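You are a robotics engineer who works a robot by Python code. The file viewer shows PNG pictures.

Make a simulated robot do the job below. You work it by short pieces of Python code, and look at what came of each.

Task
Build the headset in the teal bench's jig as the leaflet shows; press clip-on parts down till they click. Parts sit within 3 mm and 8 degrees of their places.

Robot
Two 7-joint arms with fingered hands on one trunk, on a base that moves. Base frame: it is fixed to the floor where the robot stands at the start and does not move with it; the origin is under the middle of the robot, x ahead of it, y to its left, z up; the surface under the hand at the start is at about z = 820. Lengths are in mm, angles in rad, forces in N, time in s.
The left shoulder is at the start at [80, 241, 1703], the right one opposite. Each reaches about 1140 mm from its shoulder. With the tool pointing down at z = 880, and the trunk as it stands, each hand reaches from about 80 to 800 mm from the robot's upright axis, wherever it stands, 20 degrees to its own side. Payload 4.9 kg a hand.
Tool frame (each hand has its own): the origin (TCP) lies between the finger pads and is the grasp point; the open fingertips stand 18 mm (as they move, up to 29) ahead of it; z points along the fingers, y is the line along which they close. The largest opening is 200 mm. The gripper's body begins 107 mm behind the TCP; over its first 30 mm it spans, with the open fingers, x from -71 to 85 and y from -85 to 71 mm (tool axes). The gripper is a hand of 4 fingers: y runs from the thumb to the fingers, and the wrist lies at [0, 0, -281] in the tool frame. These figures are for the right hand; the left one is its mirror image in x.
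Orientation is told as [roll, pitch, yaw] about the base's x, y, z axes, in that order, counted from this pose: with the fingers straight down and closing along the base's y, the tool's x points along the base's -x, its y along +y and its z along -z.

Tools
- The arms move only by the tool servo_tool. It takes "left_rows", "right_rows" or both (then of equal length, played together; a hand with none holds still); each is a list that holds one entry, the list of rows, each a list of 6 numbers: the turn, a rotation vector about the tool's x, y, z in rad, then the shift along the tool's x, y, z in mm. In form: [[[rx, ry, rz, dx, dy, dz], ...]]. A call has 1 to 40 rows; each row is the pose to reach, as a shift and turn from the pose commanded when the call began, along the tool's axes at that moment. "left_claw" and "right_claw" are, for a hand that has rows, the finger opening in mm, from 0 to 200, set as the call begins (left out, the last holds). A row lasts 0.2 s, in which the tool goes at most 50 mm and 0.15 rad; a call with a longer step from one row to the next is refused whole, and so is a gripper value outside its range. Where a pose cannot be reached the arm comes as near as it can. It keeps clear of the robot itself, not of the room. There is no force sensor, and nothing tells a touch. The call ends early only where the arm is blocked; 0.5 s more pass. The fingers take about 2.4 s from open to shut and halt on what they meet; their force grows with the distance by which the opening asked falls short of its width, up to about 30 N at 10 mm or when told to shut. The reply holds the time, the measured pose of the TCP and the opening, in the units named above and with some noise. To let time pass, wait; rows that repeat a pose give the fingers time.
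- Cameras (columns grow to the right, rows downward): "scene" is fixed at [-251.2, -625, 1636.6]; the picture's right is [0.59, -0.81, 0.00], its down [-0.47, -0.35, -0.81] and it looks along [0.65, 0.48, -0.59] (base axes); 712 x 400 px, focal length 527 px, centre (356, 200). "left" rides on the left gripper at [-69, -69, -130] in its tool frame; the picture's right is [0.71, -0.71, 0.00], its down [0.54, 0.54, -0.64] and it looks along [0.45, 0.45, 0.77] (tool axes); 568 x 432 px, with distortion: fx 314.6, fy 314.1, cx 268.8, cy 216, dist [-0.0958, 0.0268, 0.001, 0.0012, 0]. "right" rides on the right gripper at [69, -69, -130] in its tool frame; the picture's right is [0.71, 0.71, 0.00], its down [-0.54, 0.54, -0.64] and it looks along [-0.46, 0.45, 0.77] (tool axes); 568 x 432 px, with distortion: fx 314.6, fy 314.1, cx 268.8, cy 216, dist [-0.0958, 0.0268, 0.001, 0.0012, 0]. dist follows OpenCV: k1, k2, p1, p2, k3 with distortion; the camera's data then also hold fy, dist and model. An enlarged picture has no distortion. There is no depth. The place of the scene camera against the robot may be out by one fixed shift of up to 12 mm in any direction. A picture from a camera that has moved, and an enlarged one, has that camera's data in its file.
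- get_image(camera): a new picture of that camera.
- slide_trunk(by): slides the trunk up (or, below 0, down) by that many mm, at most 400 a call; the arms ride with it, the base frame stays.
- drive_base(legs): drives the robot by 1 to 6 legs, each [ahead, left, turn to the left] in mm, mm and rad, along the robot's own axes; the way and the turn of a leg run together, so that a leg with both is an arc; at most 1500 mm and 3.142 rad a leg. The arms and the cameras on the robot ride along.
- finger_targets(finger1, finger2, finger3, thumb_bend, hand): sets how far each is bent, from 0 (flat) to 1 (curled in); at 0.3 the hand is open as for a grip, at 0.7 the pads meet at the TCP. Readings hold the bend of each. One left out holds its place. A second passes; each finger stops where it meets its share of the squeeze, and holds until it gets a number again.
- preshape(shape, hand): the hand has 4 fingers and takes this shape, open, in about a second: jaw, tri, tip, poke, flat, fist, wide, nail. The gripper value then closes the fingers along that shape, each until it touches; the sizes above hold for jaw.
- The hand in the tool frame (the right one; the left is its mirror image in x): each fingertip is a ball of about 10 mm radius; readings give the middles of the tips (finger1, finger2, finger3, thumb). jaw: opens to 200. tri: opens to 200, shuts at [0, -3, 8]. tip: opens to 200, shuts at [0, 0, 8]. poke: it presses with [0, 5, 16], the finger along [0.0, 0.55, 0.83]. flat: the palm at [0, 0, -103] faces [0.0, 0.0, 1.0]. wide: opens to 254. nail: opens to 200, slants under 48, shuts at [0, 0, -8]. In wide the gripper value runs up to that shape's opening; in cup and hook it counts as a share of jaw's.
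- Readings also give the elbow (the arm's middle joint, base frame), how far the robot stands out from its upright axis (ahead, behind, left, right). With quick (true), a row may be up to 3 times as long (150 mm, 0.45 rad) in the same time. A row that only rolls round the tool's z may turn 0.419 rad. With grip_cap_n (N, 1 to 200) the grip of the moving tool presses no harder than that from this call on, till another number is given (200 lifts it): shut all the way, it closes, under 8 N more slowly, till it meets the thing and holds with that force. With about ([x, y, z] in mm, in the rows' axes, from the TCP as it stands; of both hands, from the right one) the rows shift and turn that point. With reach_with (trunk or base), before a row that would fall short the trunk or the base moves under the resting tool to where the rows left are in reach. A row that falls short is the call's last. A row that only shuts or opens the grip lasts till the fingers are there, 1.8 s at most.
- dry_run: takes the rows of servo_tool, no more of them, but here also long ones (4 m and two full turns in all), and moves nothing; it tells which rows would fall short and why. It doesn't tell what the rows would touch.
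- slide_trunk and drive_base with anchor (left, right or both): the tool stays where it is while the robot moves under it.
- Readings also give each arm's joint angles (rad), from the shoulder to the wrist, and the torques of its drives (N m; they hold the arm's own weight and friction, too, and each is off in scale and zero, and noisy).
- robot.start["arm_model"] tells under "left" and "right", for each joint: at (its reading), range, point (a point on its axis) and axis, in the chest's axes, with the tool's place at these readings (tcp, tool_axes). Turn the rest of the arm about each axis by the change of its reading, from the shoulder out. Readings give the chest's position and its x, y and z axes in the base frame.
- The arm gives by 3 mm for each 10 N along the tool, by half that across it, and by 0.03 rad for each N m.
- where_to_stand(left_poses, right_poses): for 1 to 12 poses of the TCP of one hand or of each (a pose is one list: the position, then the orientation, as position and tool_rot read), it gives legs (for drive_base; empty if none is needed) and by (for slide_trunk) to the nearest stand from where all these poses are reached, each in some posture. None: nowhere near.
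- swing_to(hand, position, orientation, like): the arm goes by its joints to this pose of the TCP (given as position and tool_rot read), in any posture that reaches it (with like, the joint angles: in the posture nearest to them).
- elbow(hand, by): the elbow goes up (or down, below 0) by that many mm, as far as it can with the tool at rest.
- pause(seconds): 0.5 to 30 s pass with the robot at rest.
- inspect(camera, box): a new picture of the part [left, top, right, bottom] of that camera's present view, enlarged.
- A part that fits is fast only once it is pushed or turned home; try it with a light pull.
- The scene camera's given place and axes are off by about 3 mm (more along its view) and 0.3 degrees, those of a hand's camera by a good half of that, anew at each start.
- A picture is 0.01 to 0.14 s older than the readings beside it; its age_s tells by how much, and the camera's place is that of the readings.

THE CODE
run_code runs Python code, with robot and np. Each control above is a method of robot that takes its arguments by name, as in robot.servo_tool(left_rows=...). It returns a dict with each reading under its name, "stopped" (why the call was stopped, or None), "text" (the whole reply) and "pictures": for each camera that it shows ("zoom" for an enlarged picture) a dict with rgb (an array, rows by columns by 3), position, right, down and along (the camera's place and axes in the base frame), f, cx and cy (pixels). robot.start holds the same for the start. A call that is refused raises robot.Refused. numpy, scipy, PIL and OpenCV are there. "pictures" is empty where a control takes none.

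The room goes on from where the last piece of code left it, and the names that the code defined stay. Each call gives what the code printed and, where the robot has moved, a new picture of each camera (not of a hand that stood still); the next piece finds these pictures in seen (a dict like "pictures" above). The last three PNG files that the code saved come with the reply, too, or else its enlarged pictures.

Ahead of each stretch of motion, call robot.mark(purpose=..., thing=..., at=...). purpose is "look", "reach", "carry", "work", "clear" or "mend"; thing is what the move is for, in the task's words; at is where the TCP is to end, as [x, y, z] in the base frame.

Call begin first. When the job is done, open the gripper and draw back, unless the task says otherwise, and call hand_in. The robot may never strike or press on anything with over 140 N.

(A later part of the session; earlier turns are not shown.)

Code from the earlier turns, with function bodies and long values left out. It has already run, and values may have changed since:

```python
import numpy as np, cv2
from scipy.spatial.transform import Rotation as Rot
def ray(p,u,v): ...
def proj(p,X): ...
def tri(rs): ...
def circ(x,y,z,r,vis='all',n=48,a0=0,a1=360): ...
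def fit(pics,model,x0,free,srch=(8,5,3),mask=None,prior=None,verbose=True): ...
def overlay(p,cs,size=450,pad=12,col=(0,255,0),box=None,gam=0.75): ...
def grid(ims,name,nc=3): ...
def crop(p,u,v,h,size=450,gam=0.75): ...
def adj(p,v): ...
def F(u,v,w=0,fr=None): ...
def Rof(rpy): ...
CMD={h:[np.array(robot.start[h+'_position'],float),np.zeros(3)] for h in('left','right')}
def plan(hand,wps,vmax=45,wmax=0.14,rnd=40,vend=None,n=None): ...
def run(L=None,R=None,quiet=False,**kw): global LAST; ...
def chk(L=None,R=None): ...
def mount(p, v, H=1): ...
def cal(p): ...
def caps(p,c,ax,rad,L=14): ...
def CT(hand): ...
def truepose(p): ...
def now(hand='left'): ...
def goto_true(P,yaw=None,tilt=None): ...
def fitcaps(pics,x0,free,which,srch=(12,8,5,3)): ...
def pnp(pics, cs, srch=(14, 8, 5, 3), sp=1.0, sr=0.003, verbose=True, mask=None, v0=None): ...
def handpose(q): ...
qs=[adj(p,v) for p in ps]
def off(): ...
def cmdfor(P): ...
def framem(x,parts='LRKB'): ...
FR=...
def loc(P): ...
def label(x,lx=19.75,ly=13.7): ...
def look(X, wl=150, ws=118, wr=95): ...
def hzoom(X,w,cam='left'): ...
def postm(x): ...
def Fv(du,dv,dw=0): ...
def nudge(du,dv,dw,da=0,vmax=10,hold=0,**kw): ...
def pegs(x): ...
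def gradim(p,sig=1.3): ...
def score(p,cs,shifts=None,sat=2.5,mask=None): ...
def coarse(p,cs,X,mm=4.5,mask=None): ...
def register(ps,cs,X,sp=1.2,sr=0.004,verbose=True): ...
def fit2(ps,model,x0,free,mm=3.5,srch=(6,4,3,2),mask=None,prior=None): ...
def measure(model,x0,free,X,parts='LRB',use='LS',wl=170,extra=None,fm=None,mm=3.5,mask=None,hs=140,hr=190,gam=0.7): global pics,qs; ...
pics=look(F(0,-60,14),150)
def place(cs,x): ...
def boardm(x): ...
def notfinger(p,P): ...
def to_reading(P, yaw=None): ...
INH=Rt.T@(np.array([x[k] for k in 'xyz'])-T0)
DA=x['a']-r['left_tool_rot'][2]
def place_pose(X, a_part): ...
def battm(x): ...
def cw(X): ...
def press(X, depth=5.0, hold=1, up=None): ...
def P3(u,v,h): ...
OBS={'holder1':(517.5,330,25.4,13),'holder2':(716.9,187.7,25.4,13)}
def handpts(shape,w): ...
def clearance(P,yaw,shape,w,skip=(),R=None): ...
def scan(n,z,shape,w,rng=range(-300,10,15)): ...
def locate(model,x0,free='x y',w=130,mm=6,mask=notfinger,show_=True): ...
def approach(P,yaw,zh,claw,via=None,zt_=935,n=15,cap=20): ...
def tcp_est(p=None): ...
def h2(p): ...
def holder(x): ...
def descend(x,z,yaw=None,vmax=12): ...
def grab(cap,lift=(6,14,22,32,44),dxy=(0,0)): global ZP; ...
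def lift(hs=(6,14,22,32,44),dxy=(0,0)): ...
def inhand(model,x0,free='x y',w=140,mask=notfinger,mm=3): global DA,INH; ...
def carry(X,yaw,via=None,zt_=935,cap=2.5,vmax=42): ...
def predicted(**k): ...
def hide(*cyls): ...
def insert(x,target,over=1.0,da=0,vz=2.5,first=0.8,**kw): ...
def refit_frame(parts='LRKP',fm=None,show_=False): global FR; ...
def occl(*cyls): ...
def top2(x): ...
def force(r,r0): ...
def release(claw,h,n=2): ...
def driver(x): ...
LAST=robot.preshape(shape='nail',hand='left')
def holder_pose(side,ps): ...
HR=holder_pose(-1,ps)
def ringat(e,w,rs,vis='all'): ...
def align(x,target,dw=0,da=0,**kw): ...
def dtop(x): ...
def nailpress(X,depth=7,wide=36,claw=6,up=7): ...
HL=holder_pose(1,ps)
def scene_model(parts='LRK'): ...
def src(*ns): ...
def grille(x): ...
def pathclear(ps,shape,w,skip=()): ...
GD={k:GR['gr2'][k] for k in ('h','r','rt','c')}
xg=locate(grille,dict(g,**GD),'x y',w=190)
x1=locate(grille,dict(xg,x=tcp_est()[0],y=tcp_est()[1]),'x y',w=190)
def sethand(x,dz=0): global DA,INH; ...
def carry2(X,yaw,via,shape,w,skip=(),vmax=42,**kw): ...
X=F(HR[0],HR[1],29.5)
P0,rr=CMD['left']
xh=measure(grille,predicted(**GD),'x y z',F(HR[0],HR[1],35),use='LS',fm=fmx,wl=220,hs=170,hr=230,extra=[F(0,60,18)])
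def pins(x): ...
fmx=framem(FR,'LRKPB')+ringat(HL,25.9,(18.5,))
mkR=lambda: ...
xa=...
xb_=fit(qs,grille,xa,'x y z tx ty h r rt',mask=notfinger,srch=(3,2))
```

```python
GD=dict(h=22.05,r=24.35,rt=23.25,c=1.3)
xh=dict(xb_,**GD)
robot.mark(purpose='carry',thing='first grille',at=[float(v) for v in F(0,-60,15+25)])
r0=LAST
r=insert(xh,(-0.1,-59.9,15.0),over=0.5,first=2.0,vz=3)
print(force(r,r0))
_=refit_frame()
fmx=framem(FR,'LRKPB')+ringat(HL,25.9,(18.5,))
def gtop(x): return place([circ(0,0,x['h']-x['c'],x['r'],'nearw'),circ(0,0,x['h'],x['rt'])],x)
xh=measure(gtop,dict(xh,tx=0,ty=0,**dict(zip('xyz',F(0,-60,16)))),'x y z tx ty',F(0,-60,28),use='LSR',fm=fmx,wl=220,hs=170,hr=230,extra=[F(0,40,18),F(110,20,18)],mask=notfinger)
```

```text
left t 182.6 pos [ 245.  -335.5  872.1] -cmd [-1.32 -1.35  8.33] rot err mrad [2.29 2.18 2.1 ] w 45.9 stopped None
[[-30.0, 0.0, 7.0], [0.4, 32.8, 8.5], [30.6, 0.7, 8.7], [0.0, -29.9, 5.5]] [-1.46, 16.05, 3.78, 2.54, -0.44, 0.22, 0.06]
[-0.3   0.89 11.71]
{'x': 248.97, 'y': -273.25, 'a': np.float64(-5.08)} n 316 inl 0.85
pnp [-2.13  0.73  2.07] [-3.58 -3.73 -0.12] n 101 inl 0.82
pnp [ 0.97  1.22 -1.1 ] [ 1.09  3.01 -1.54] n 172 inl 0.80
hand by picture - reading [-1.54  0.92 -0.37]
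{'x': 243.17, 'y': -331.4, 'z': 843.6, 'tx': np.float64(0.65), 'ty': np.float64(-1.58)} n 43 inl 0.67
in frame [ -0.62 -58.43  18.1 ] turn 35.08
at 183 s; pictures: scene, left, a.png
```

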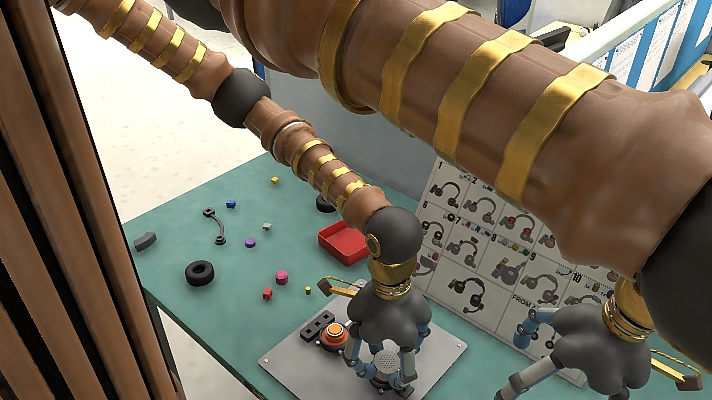

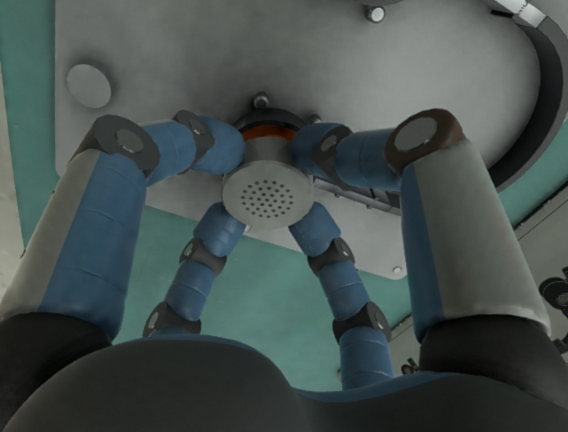

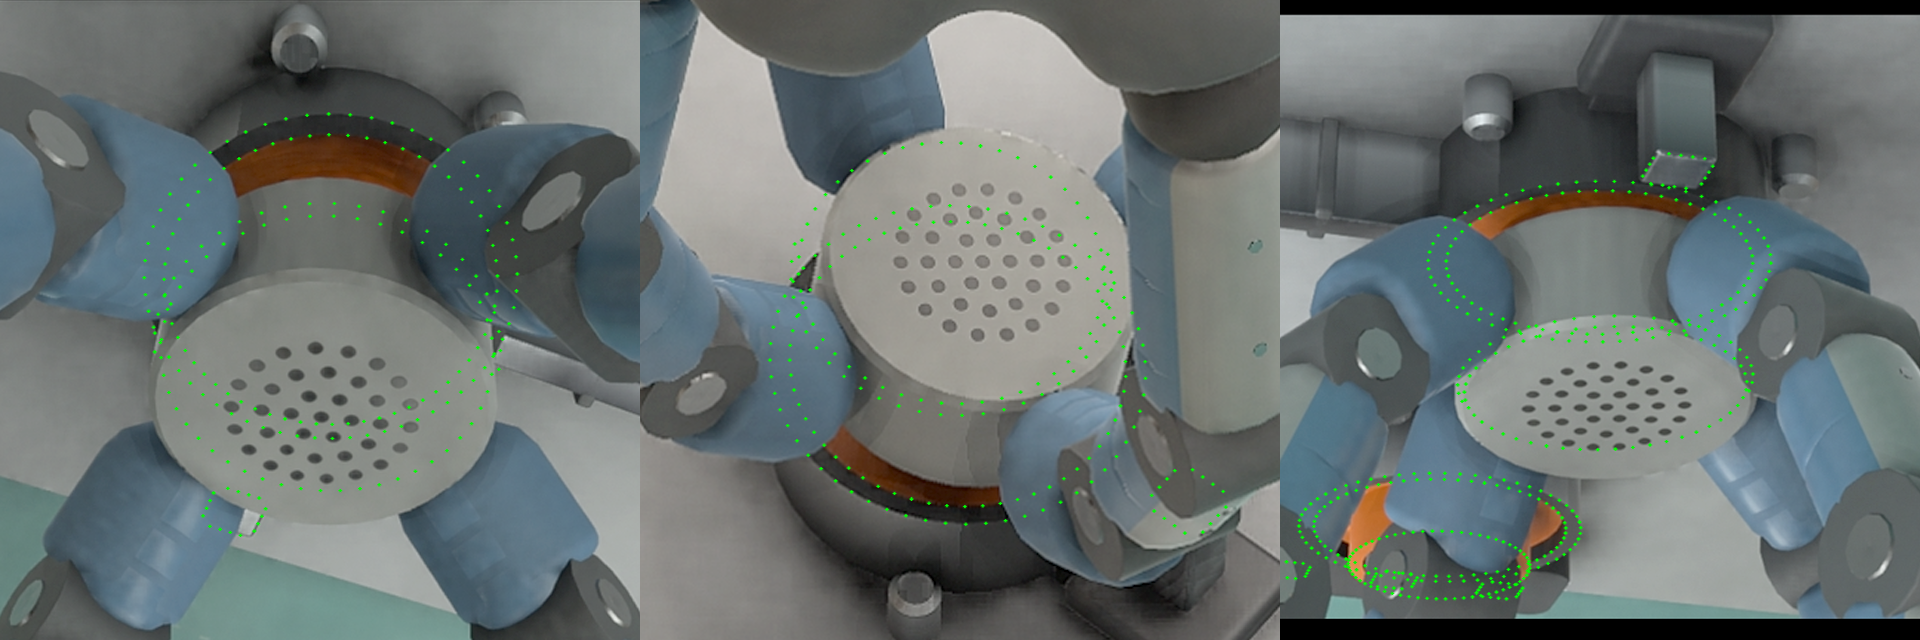

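```python
def search(ps,model,x0,grid_,mask=None):
    import itertools
    best=None; ks=list(grid_)
    for vals in itertools.product(*[grid_[k] for k in ks]):
        y=dict(x0); 
        for k,v in zip(ks,vals): y[k]=x0.get(k,0)+v
        cs=model(y); sc=sum(score(p,cs,mask=mask)[0] for p in ps)
        if best is None or sc>best[0]: best=(sc,y)
    return best[1]
# triangulate the grille's middle hole
def px(i,u,v_,X,hs=170,hr=230):
    c,h=[((284,216),216),(proj(qs[1],X),hs),(proj(qs[2],X),hr)][i]; return np.array(c)-h+(np.array([u-640*i,v_])+0.5)*2*h/640
X=F(0,-60,28)
rs=[ray(qs[0],*px(0,321,417,X)),ray(qs[1],*px(1,982,262,X)),ray(qs[2],*px(2,1607,406,X))]
C,e=tri(rs); print(loc(C),e)
def gm(x): return place([circ(0,0,-1.3,24.35,'nearw'),circ(0,0,0,23.25),circ(0,0,-22.05,24.35,'near')],x)
x0=dict(x=C[0],y=C[1],z=C[2],a=0,tx=0,ty=0)
x0=search(qs,gm,x0,dict(tx=np.radians(np.arange(-14,15,1.)),ty=np.radians(np.arange(-14,15,1.))),mask=notfinger)
xt=fit(qs,gm,x0,'x y z tx ty',mask=notfinger,srch=(4,3,2))
Rm=Rot.from_euler('zxy',[0,xt['tx'],xt['ty']]).as_matrix(); Bc=np.array([xt[k] for k in 'xyz'])-22.05*Rm[:,2]; print('top',loc([xt[k] for k in 'xyz']),'bottom',loc(Bc),'axis',Rm[:,2])
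c2=fmx+gm(xt)
grid([overlay(qs[0],c2,640,box=(284,216,216)),overlay(qs[1],c2,640,box=(*proj(qs[1],X),170)),overlay(qs[2],c2,640,box=(*proj(qs[2],X),230))],'a.png',3)
```

```text
[ -0.01 -63.7   45.3 ] [0.13013900587799843, 0.11566170395576955, 0.04011031467707215]
{'x': 243.38, 'y': -336.61, 'z': 870.6, 'tx': np.float64(6.97), 'ty': np.float64(-0.22)} n 150 inl 0.94
top [  0.05 -63.6   45.1 ] bottom [ -0.11 -60.93  23.22] axis [-0.   -0.12  0.99]
at 183 s; pictures: a.png
```

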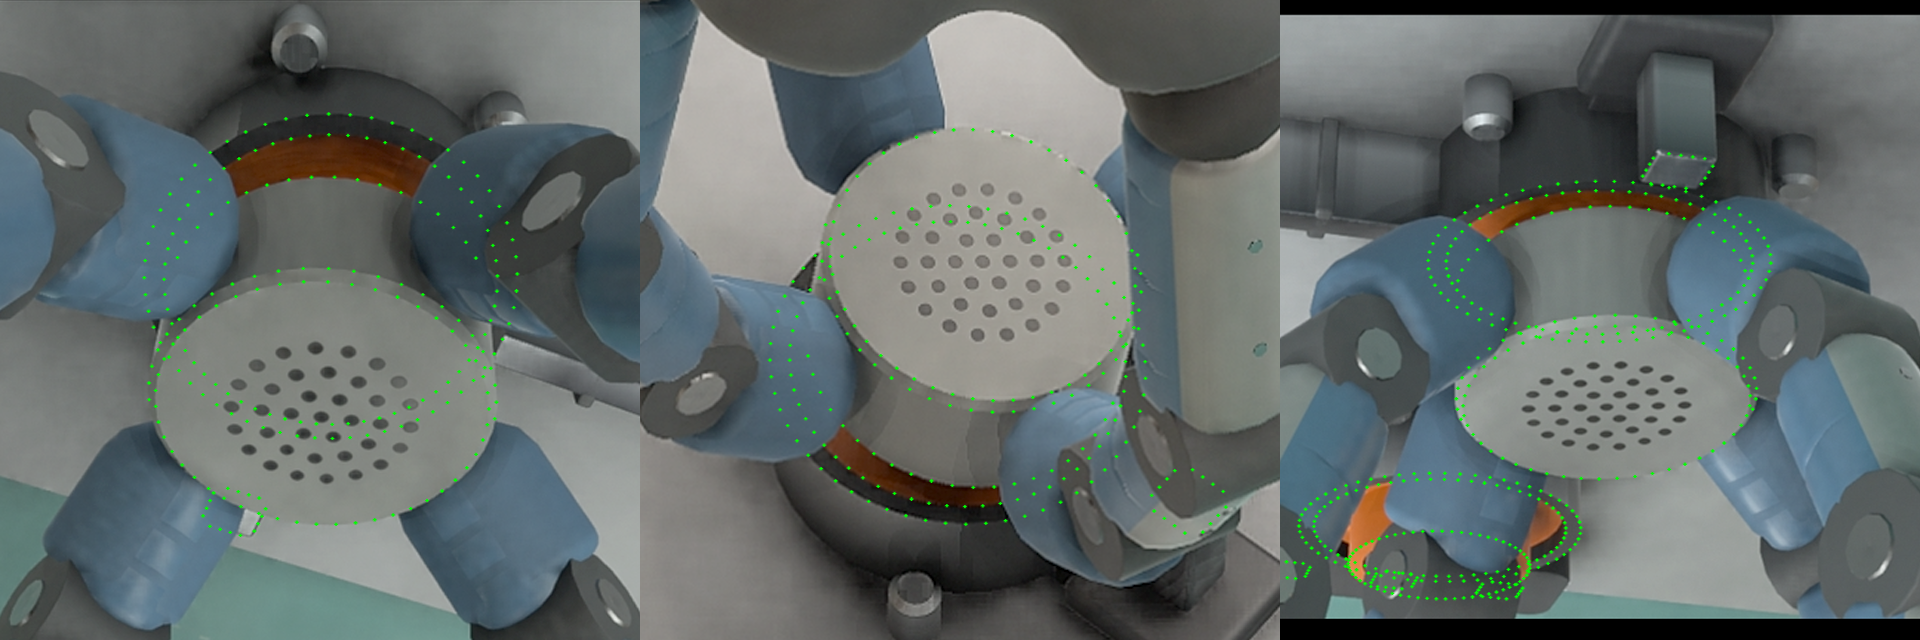

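```python
robot.mark(purpose='mend',thing='first grille: off the collar edge',at=[float(v) for v in F(0,-59,48)])
P0,rr=CMD['left']
r=run([(P0+Fv(0,0.3,3),rr),(P0+Fv(0,1.0,5.5),rr),(P0+Fv(0,2.0,6.5),rr)]); print(r['left_fingertips'],force(r,r0))
def axis(x): return Rot.from_euler('zxy',[0,x.get('tx',0),x.get('ty',0)]).as_matrix()[:,2]
def meas(model,x0,free,X,fm,h,use='LSR',wl=220,hs=170,hr=230,extra=None,mask=notfinger,rng=2.5,tilt=8,gam=0.7):
    global pics,qs
    pics=look(X,wl); ex_=[hzoom(E,170) for E in (extra or [])]
    qL=adj(pics[0],register([pics[0]]+ex_,fm,X)); qR=adj(pics[2],register([pics[2]],fm,X,sp=2)); qs=[qL,pics[1],qR]
    ps=[qs['LSR'.index(c)] for c in use]; x=dict(x0)
    for it in range(2):
        x=search(ps,model,x,{k:np.arange(-rng,rng+.01,rng/4) for k in 'xyz' if k in free.split()},mask)
        if 'tx' in free: x=search(ps,model,x,{k:np.radians(np.arange(-tilt,tilt+.01,1.)) for k in('tx','ty')},mask)
        rng/=2; tilt/=2
    x=fit(ps,model,x,free,mask=mask,srch=(4,3,2)); C=np.array([x[k] for k in 'xyz'])
    print('top',loc(C),'bottom',loc(C-h*axis(x)),'turn',round(np.degrees(x.get('a',FR['a'])-FR['a']),2))
    c2=fm+model(x)
    grid([overlay(qs[0],c2,640,box=(284,216,216),gam=gam),overlay(qs[1],c2,640,box=(*proj(qs[1],X),hs),gam=gam),overlay(qs[2],c2,640,box=(*proj(qs[2],X),hr),gam=gam)],'a.png',3)
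    return x
_=refit_frame(); fmx=framem(FR,'LRKPB')+ringat(HL,25.9,(18.5,))
xt=meas(gm,dict(xt,y=xt['y']+2,tx=np.radians(4)),'x y z tx ty',F(0,-60,30),fmx,22.05,extra=[F(0,40,18),F(110,20,18)])
```

```text
left t 183.3 pos [ 245.4 -333.   874. ] -cmd [-1.09 -0.84  3.73] rot err mrad [2.34 4.42 3.1 ] w 45.9 stopped None
[[-30.2, -1.0, 8.2], [0.5, 32.2, 8.2], [30.8, -0.5, 7.7], [0.3, -31.6, 6.9]] [ 0.06 -0.2   2.59]
{'x': 249.12, 'y': -272.94, 'a': np.float64(-5.13)} n 302 inl 0.83
pnp [-2.36  0.89 -0.11] [-2.23 -3.94  1.39] n 122 inl 0.84
pnp [ 1.56  1.05 -0.92] [ 0.31  4.85 -1.42] n 170 inl 0.83
{'x': 243.62, 'y': -333.44, 'z': 871.5, 'tx': np.float64(4.62), 'ty': np.float64(-0.12)} n 152 inl 0.93
top [ -0.07 -60.75  46.  ] bottom [ -0.19 -58.97  24.02] turn 5.13
at 183 s; pictures: scene, a.png
```

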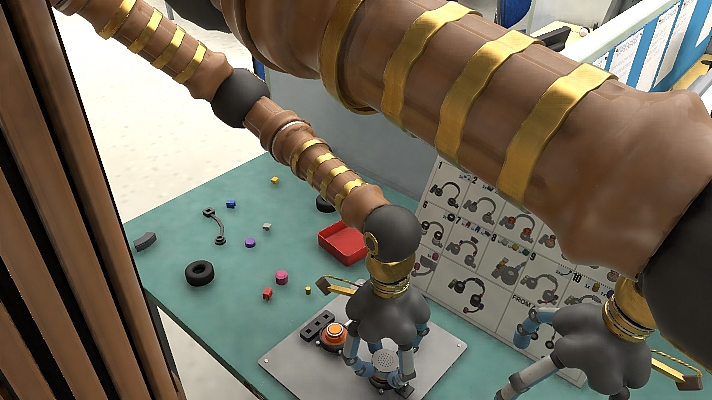

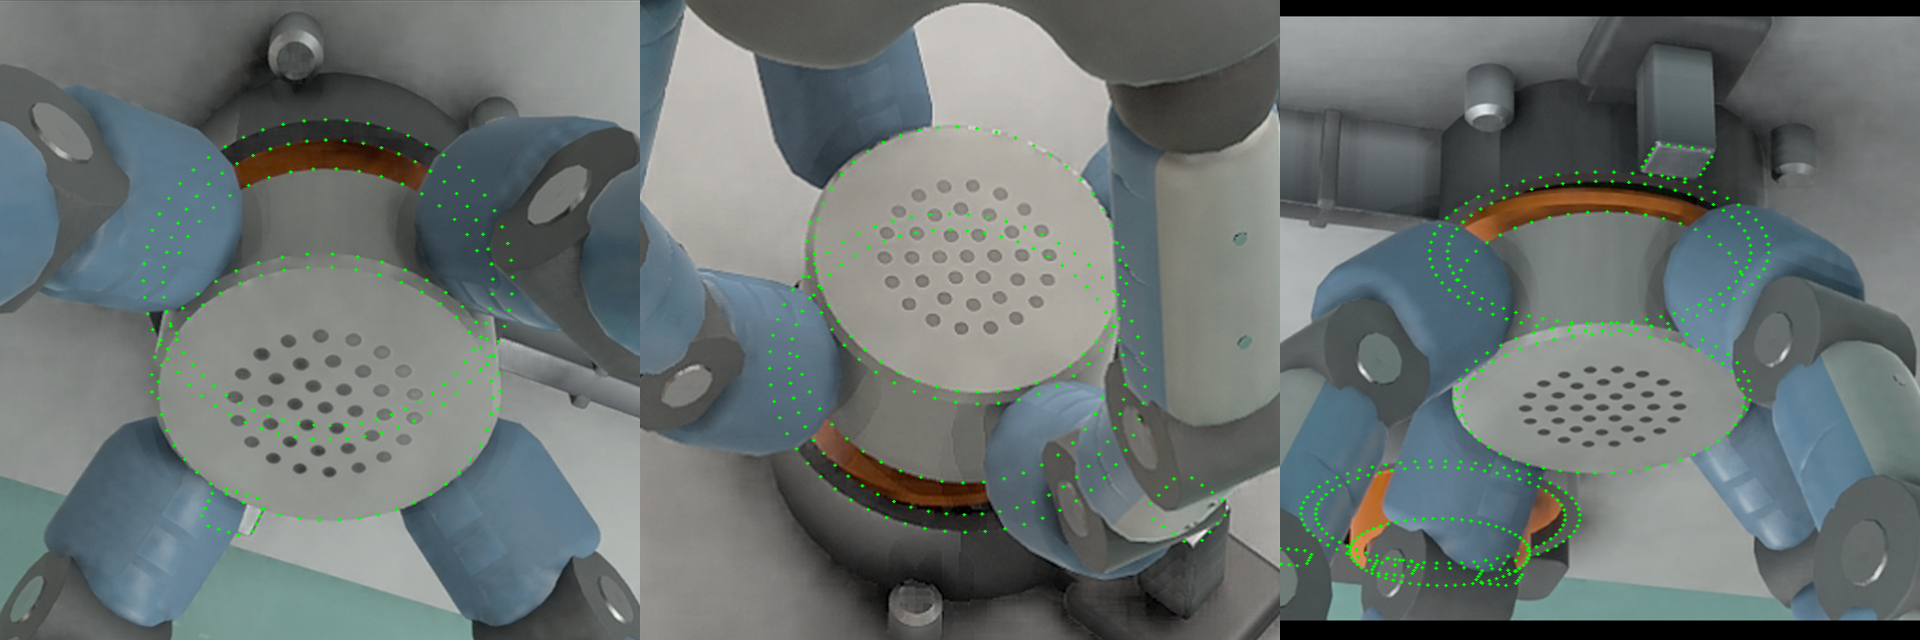

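```python
P0,rr=CMD['left']
r=run([(P0+Fv(0,0.1,1.8),rr),(P0+Fv(0,0.4,3.2),rr)]); print(r['left_fingertips'],force(r,r0))
_=refit_frame(); fmx=framem(FR,'LRKPB')+ringat(HL,25.9,(18.5,))
xt=meas(gm,dict(xt,z=xt['z']+1.5,tx=np.radians(3)),'x y z tx ty',F(0,-60,30),fmx,22.05,extra=[F(0,40,18),F(110,20,18)])
def hbase(x): return place([circ(0,0,0,25,n=90),circ(0,0,0,18.5,'near',n=90)],x)
Bc=np.array([xt[k] for k in 'xyz'])-22.05*axis(xt)
mk=hide((Bc[0],Bc[1],24.4,Bc[2],Bc[2]+22))
hb=fit(qs,hbase,dict(zip('xyz',F(0,-59.2,14.9))),'x y',mask=mk,srch=(4,3,2)); print(loc([hb[k] for k in 'xyz']))
X=F(0,-60,20)
grid([overlay(qs[0],hbase(hb),640,box=(284,120,150),gam=0.6),overlay(qs[1],hbase(hb),640,box=(*proj(qs[1],X),110),gam=0.6),overlay(qs[2],hbase(hb),640,box=(*proj(qs[2],X),150),gam=0.6)],'b.png',3)
```

```text
left t 184.0 pos [ 243.8 -333.3  876.2] -cmd [-2.73 -1.54  2.73] rot err mrad [0.57 5.35 3.1 ] w 44.3 stopped None
[[-32.8, -0.6, 7.7], [0.5, 32.2, 8.2], [30.8, -0.5, 7.7], [0.9, -32.4, 8.2]] [-0.08 -0.1   0.43]
{'x': 249.08, 'y': -272.83, 'a': np.float64(-5.15)} n 288 inl 0.82
pnp [-1.9  0.9 -0.8] [-0.54 -3.44 -0.2 ] n 120 inl 0.87
pnp [ 1.46  1.1  -0.73] [ 0.08  5.08 -1.8 ] n 167 inl 0.86
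{'x': 242.93, 'y': -331.84, 'z': 872.37, 'tx': np.float64(2.16), 'ty': np.float64(-0.15)} n 151 inl 0.93
top [ -0.83 -59.32  46.87] bottom [ -0.85 -58.49  24.84] turn 5.15
{'x': 244.22, 'y': -331.33} n 88 inl 0.57
[  0.41 -58.7   14.9 ]
at 184 s; pictures: scene, a.png, b.png
```

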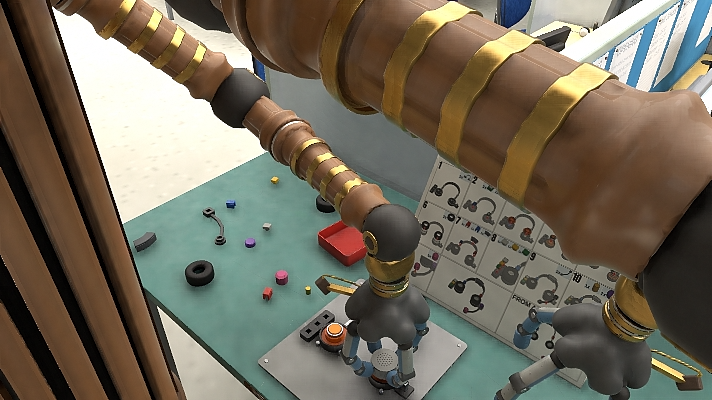

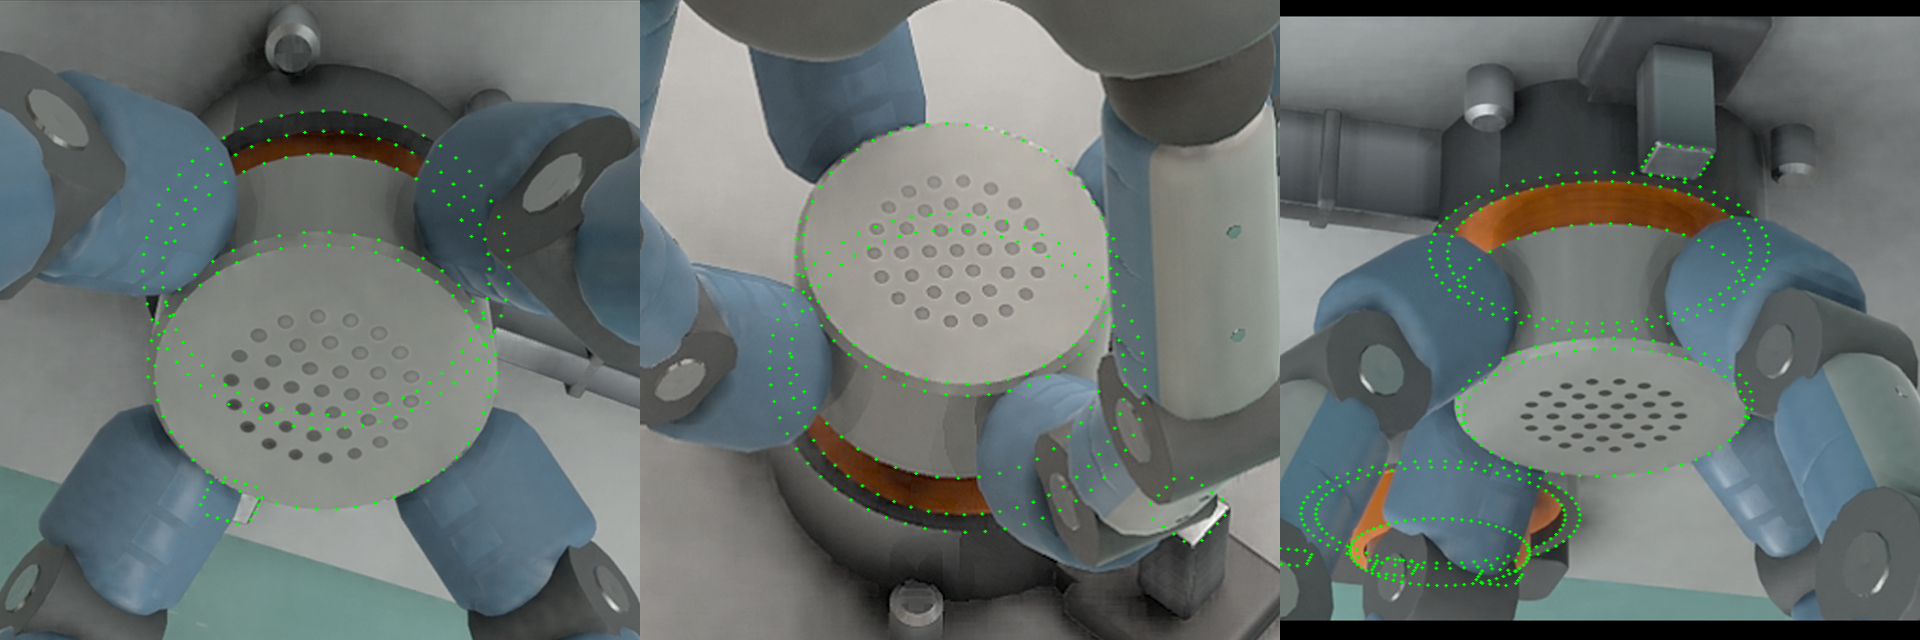

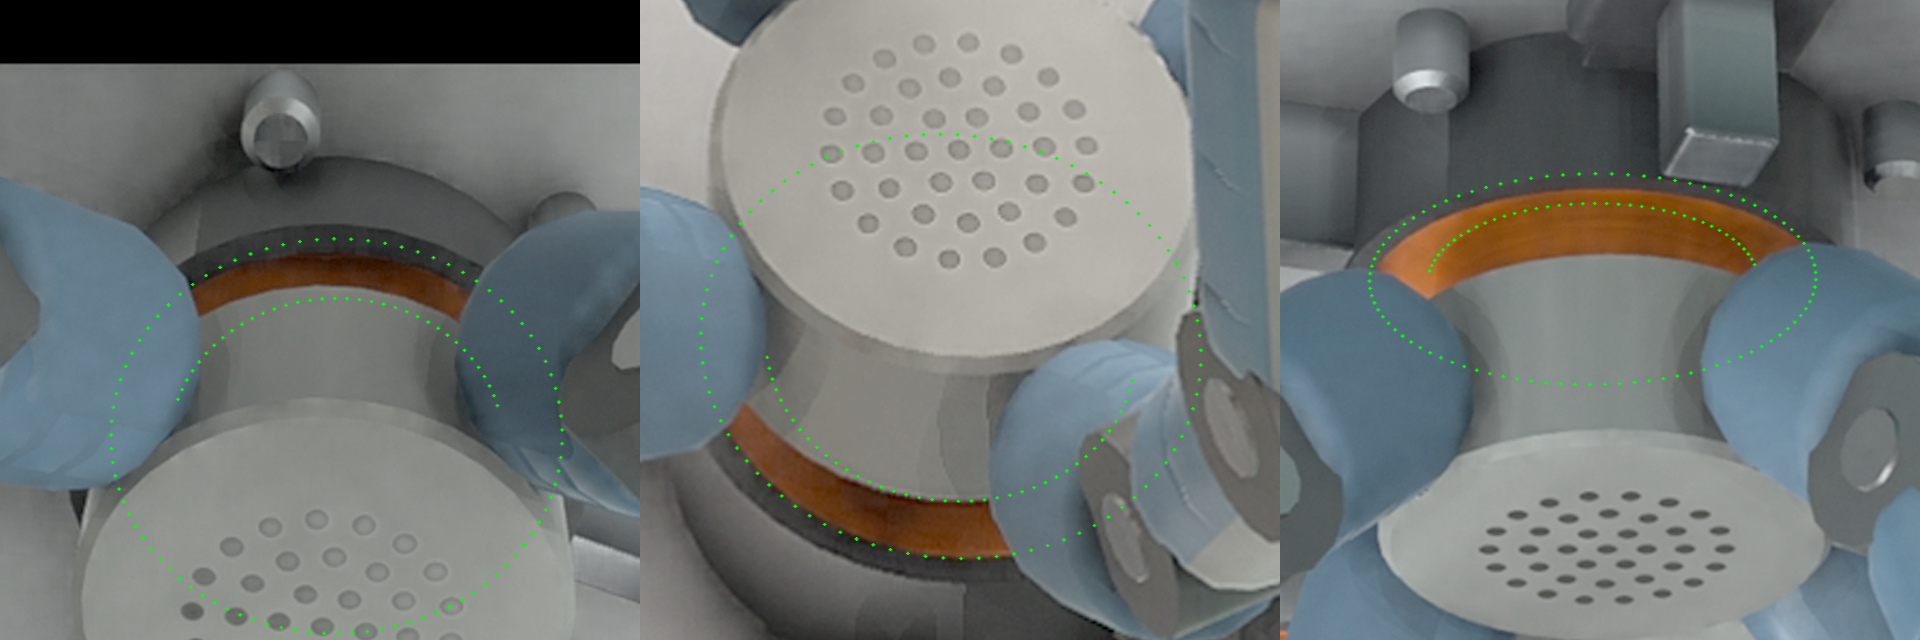

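```python
robot.mark(purpose='carry',thing='first grille',at=[float(v) for v in F(0,-59.5,40)])
P0,rr=CMD['left']
r=run([(P0+Fv(0.1*i,0,-1.5*i),rr) for i in range(1,5)]); print(r['left_fingertips'],force(r,r0))
_=refit_frame(); fmx=framem(FR,'LRKPB')+ringat(HL,25.9,(18.5,))
xt=meas(gm,dict(xt,z=xt['z']-3.5),'x y z tx ty',F(0,-60,30),fmx,22.05,extra=[F(0,40,18),F(110,20,18)])
```

```text
left t 185.1 pos [ 244.5 -333.4  869.5] -cmd [-2.43 -1.6   2.03] rot err mrad [0.57 5.35 3.1 ] w 44.1 stopped None
[[-32.8, -0.6, 7.7], [0.2, 31.0, 7.9], [30.8, -0.5, 7.7], [0.9, -32.4, 8.2]] [-0.11 -0.07  0.03]
{'x': 249.1, 'y': -272.82, 'a': np.float64(-5.13)} n 288 inl 0.83
pnp [-2.07  0.88 -0.34] [-1.34 -2.94  1.33] n 120 inl 0.82
pnp [ 1.28  0.65 -0.05] [-0.25  1.78 -0.98] n 161 inl 0.81
{'x': 243.47, 'y': -331.93, 'z': 866.47, 'tx': np.float64(1.89), 'ty': np.float64(0.12)} n 145 inl 0.97
top [ -0.32 -59.38  40.97] bottom [ -0.43 -58.66  18.93] turn 5.13
at 185 s; pictures: scene, left, a.png
```

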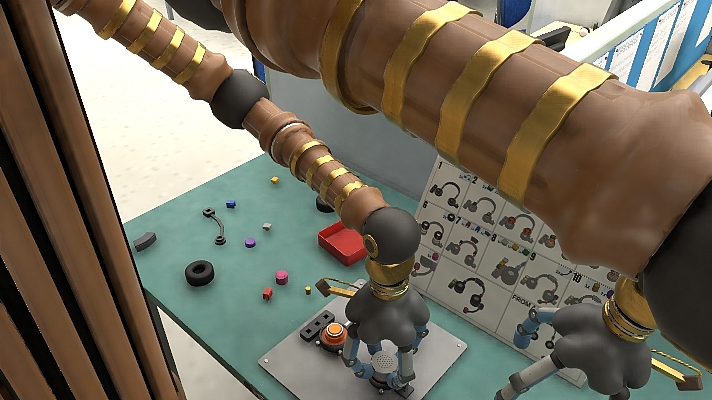

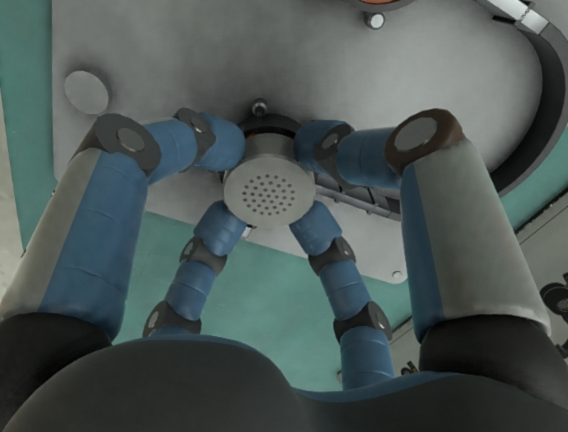

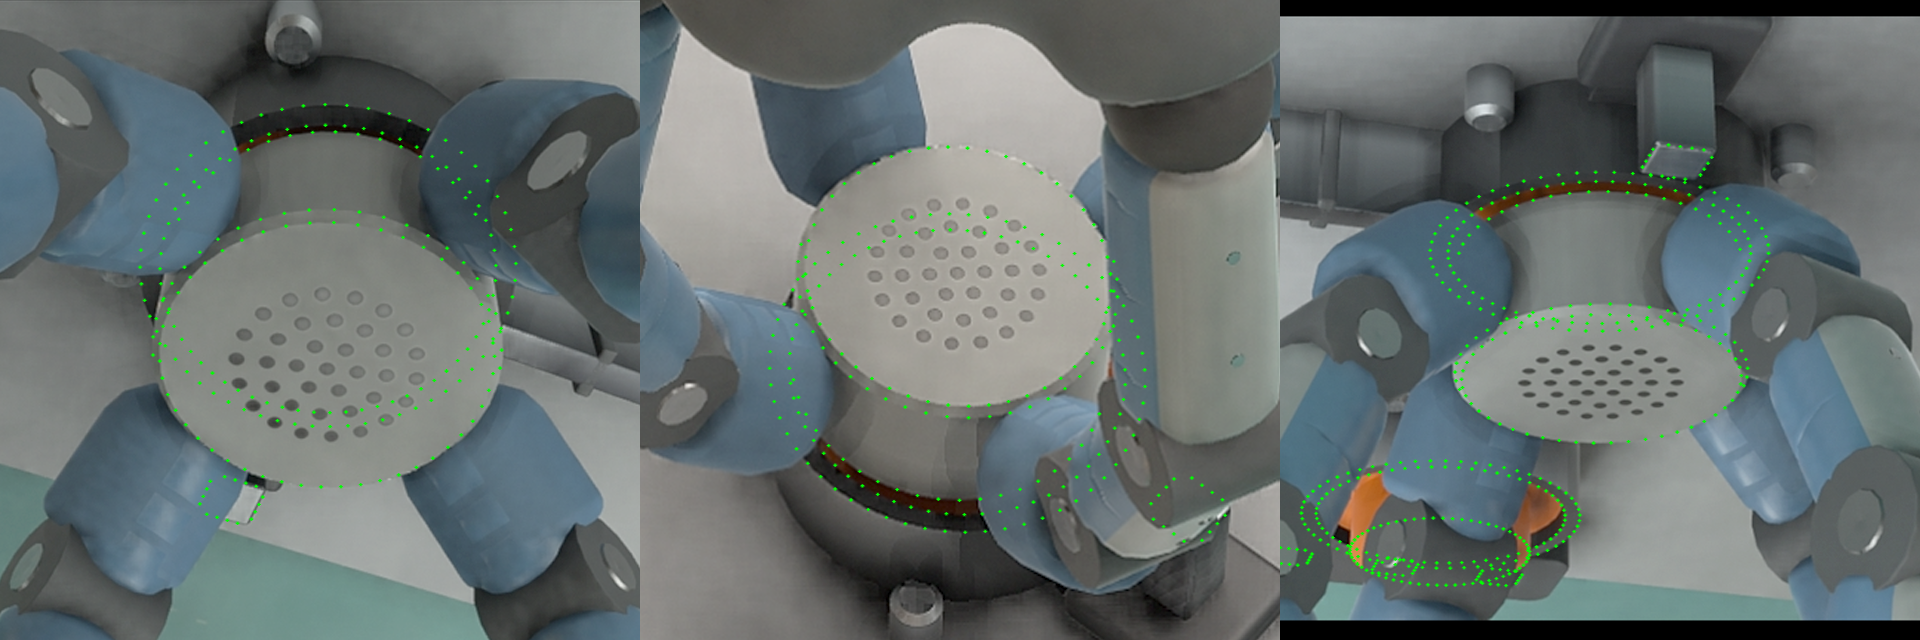

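```python
P0,rr=CMD['left']
r=run([(P0+Fv(0.2,-0.6,-0.2),rr),(P0+Fv(0.3,-1.1,-0.6),rr),(P0+Fv(0.3,-1.1,-2.5),rr),(P0+Fv(0.3,-1.0,-4.5),rr)]); print(r['left_fingertips'],force(r,r0))
_=refit_frame(); fmx=framem(FR,'LRKPB')+ringat(HL,25.9,(18.5,))
def gt(x): return place([circ(0,0,-1.3,24.35,'nearw'),circ(0,0,0,23.25)],x)
xt=meas(gt,dict(xt,z=xt['z']-3.5,y=xt['y']-0.8),'x y z tx ty',F(0,-60,28),fmx,22.05,extra=[F(0,40,18),F(110,20,18)],tilt=3)
```

```text
left t 186.1 pos [ 245.3 -332.6  867.4] -cmd [-1.84  0.22  4.43] rot err mrad [-0.36  3.59  3.1 ] w 44.4 stopped None
[[-32.8, -0.6, 7.7], [0.2, 31.0, 7.9], [30.8, -0.5, 7.7], [0.9, -32.4, 8.2]] [ 0.31 -0.83  2.2 ]
{'x': 249.41, 'y': -272.74, 'a': np.float64(-4.98)} n 284 inl 0.83
pnp [-2.64  0.78 -0.93] [-1.66 -4.85 -0.47] n 95 inl 0.85
pnp [ 1.54  0.41 -0.12] [-0.21  3.41 -1.04] n 155 inl 0.76
{'x': 243.63, 'y': -332.33, 'z': 863.47, 'tx': np.float64(1.35), 'ty': np.float64(0.18)} n 122 inl 0.93
top [ -0.58 -59.86  37.97] bottom [ -0.69 -59.35  15.92] turn 4.98
at 186 s; pictures: scene, a.png
```

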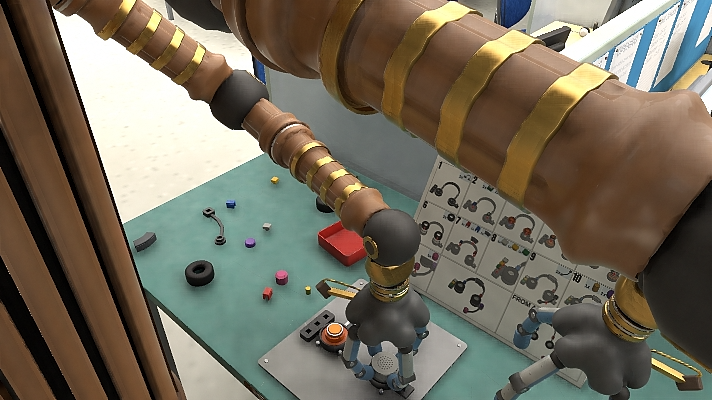

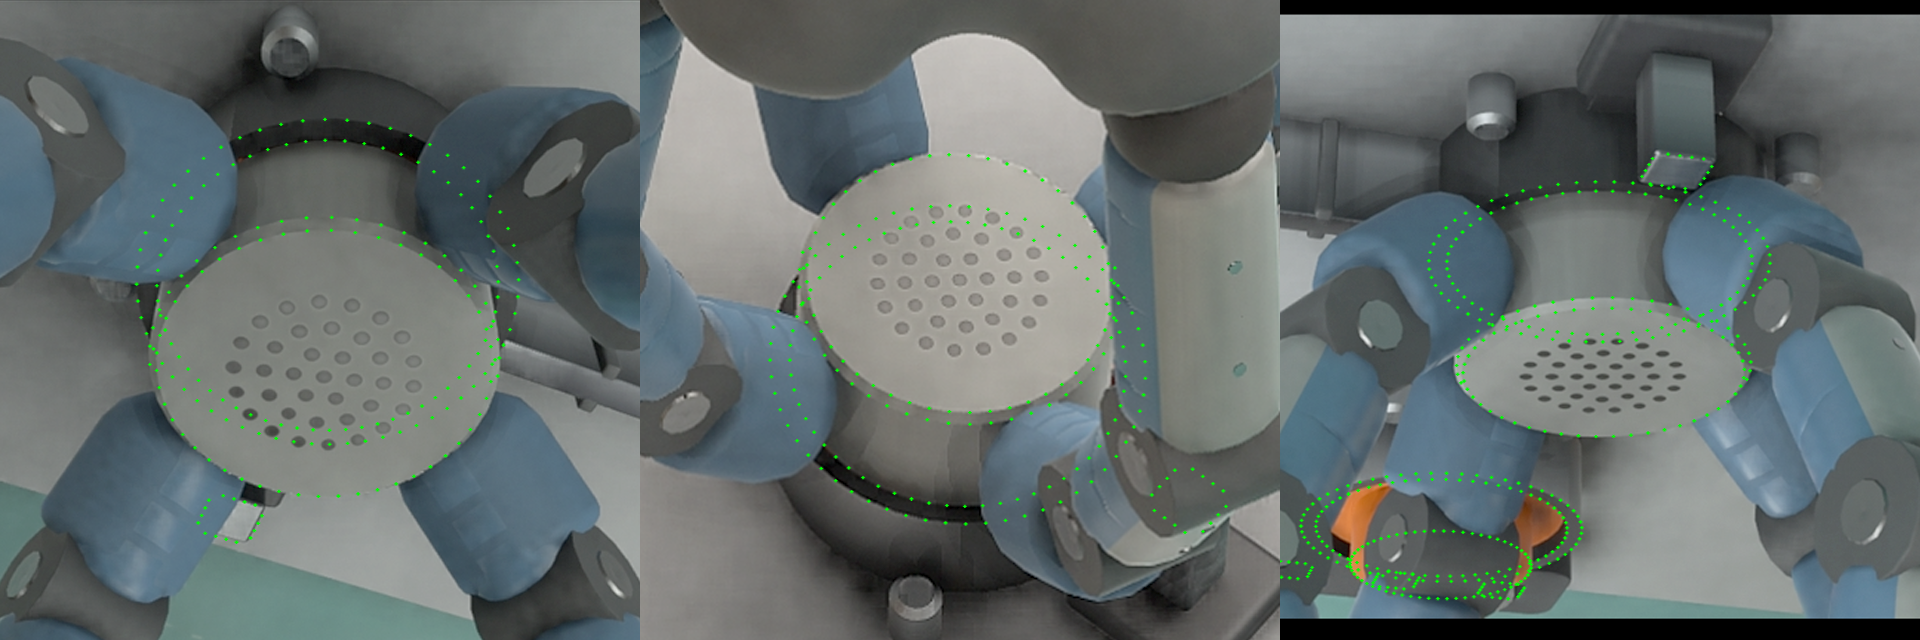

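```python
robot.mark(purpose='work',thing='first grille: press it home',at=[float(v) for v in F(0,-59.7,38)])
P0,rr=CMD['left']
r=run([(P0+Fv(0,0,-d),rr) for d in (2.5,5,7.5,10,10)]); print(r['left_fingertips'],force(r,r0))
_=refit_frame(); fmx=framem(FR,'LRKPB')+ringat(HL,25.9,(18.5,))
xt=meas(gt,dict(xt,z=xt['z']-0.5),'x y z tx ty',F(0,-60,28),fmx,22.05,extra=[F(0,40,18),F(110,20,18)],tilt=3)
```

```text
left t 187.2 pos [ 245.1 -333.5  864.8] -cmd [-2.04 -0.68 11.83] rot err mrad [-4.47  0.11  3.1 ] w 45.4 stopped None
[[-32.8, -0.6, 7.7], [-0.1, 30.3, 7.6], [30.8, -0.6, 6.5], [0.9, -32.4, 8.2]] [-0.04  1.43 16.03]
{'x': 249.43, 'y': -272.75, 'a': np.float64(-4.95)} n 286 inl 0.85
pnp [0.35 0.86 2.77] [-0.79  5.64 -8.42] n 72 inl 0.72
pnp [ 1.71 -0.42  1.22] [-1.35  1.73 -0.26] n 182 inl 0.74
{'x': 244.38, 'y': -332.36, 'z': 862.62, 'tx': np.float64(0.25), 'ty': np.float64(-0.43)} n 136 inl 0.95
top [  0.11 -59.82  37.12] bottom [  0.27 -59.71  15.07] turn 4.95
at 187 s; pictures: scene, a.png
```

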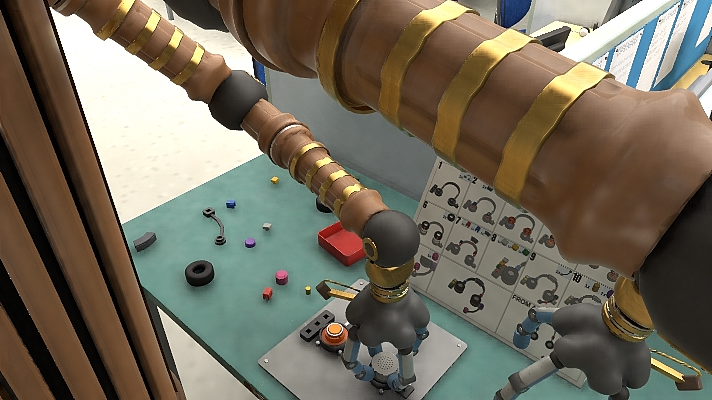

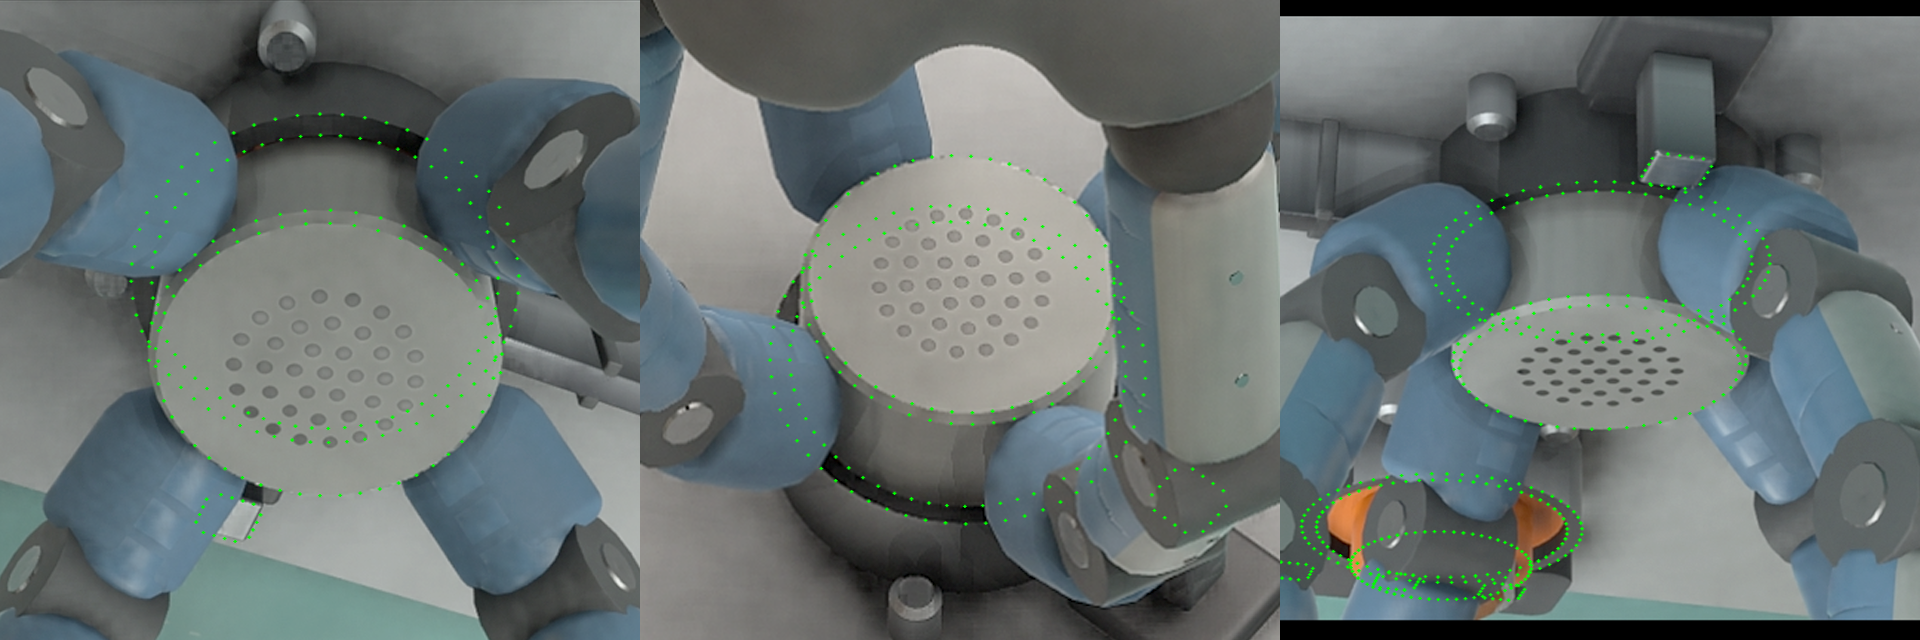

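```python
robot.mark(purpose='work',thing='first grille: light pull',at=[float(v) for v in F(0,-59.7,43)])
qs_before=qs; P0,rr=CMD['left']
r=run([(P0+Fv(0,0,d),rr) for d in (4,8,11,13.5)]); print(r['left_fingertips'],force(r,r0))
X=F(0,-60,28); pk=look(X,220)
grid([crop(qs_before[1],*proj(qs_before[1],X),170,640),crop(qs_before[2],*proj(qs_before[2],X),230,640),crop(pk[1],*proj(qs_before[1],X),170,640),crop(pk[2],*proj(qs_before[2],X),230,640)],'a.png',2)
```

```text
left t 188.3 pos [ 245.  -333.9  867.8] -cmd [-2.14 -1.08  1.33] rot err mrad [-3.48  4.11  2.1 ] w 45.2 stopped None
[[-29.6, -0.6, 7.7], [-0.1, 30.3, 7.6], [30.5, 0.3, 6.4], [0.9, -32.4, 8.2]] [-0.24 -0.34 -0.54]
at 188 s; pictures: scene, left, a.png
```

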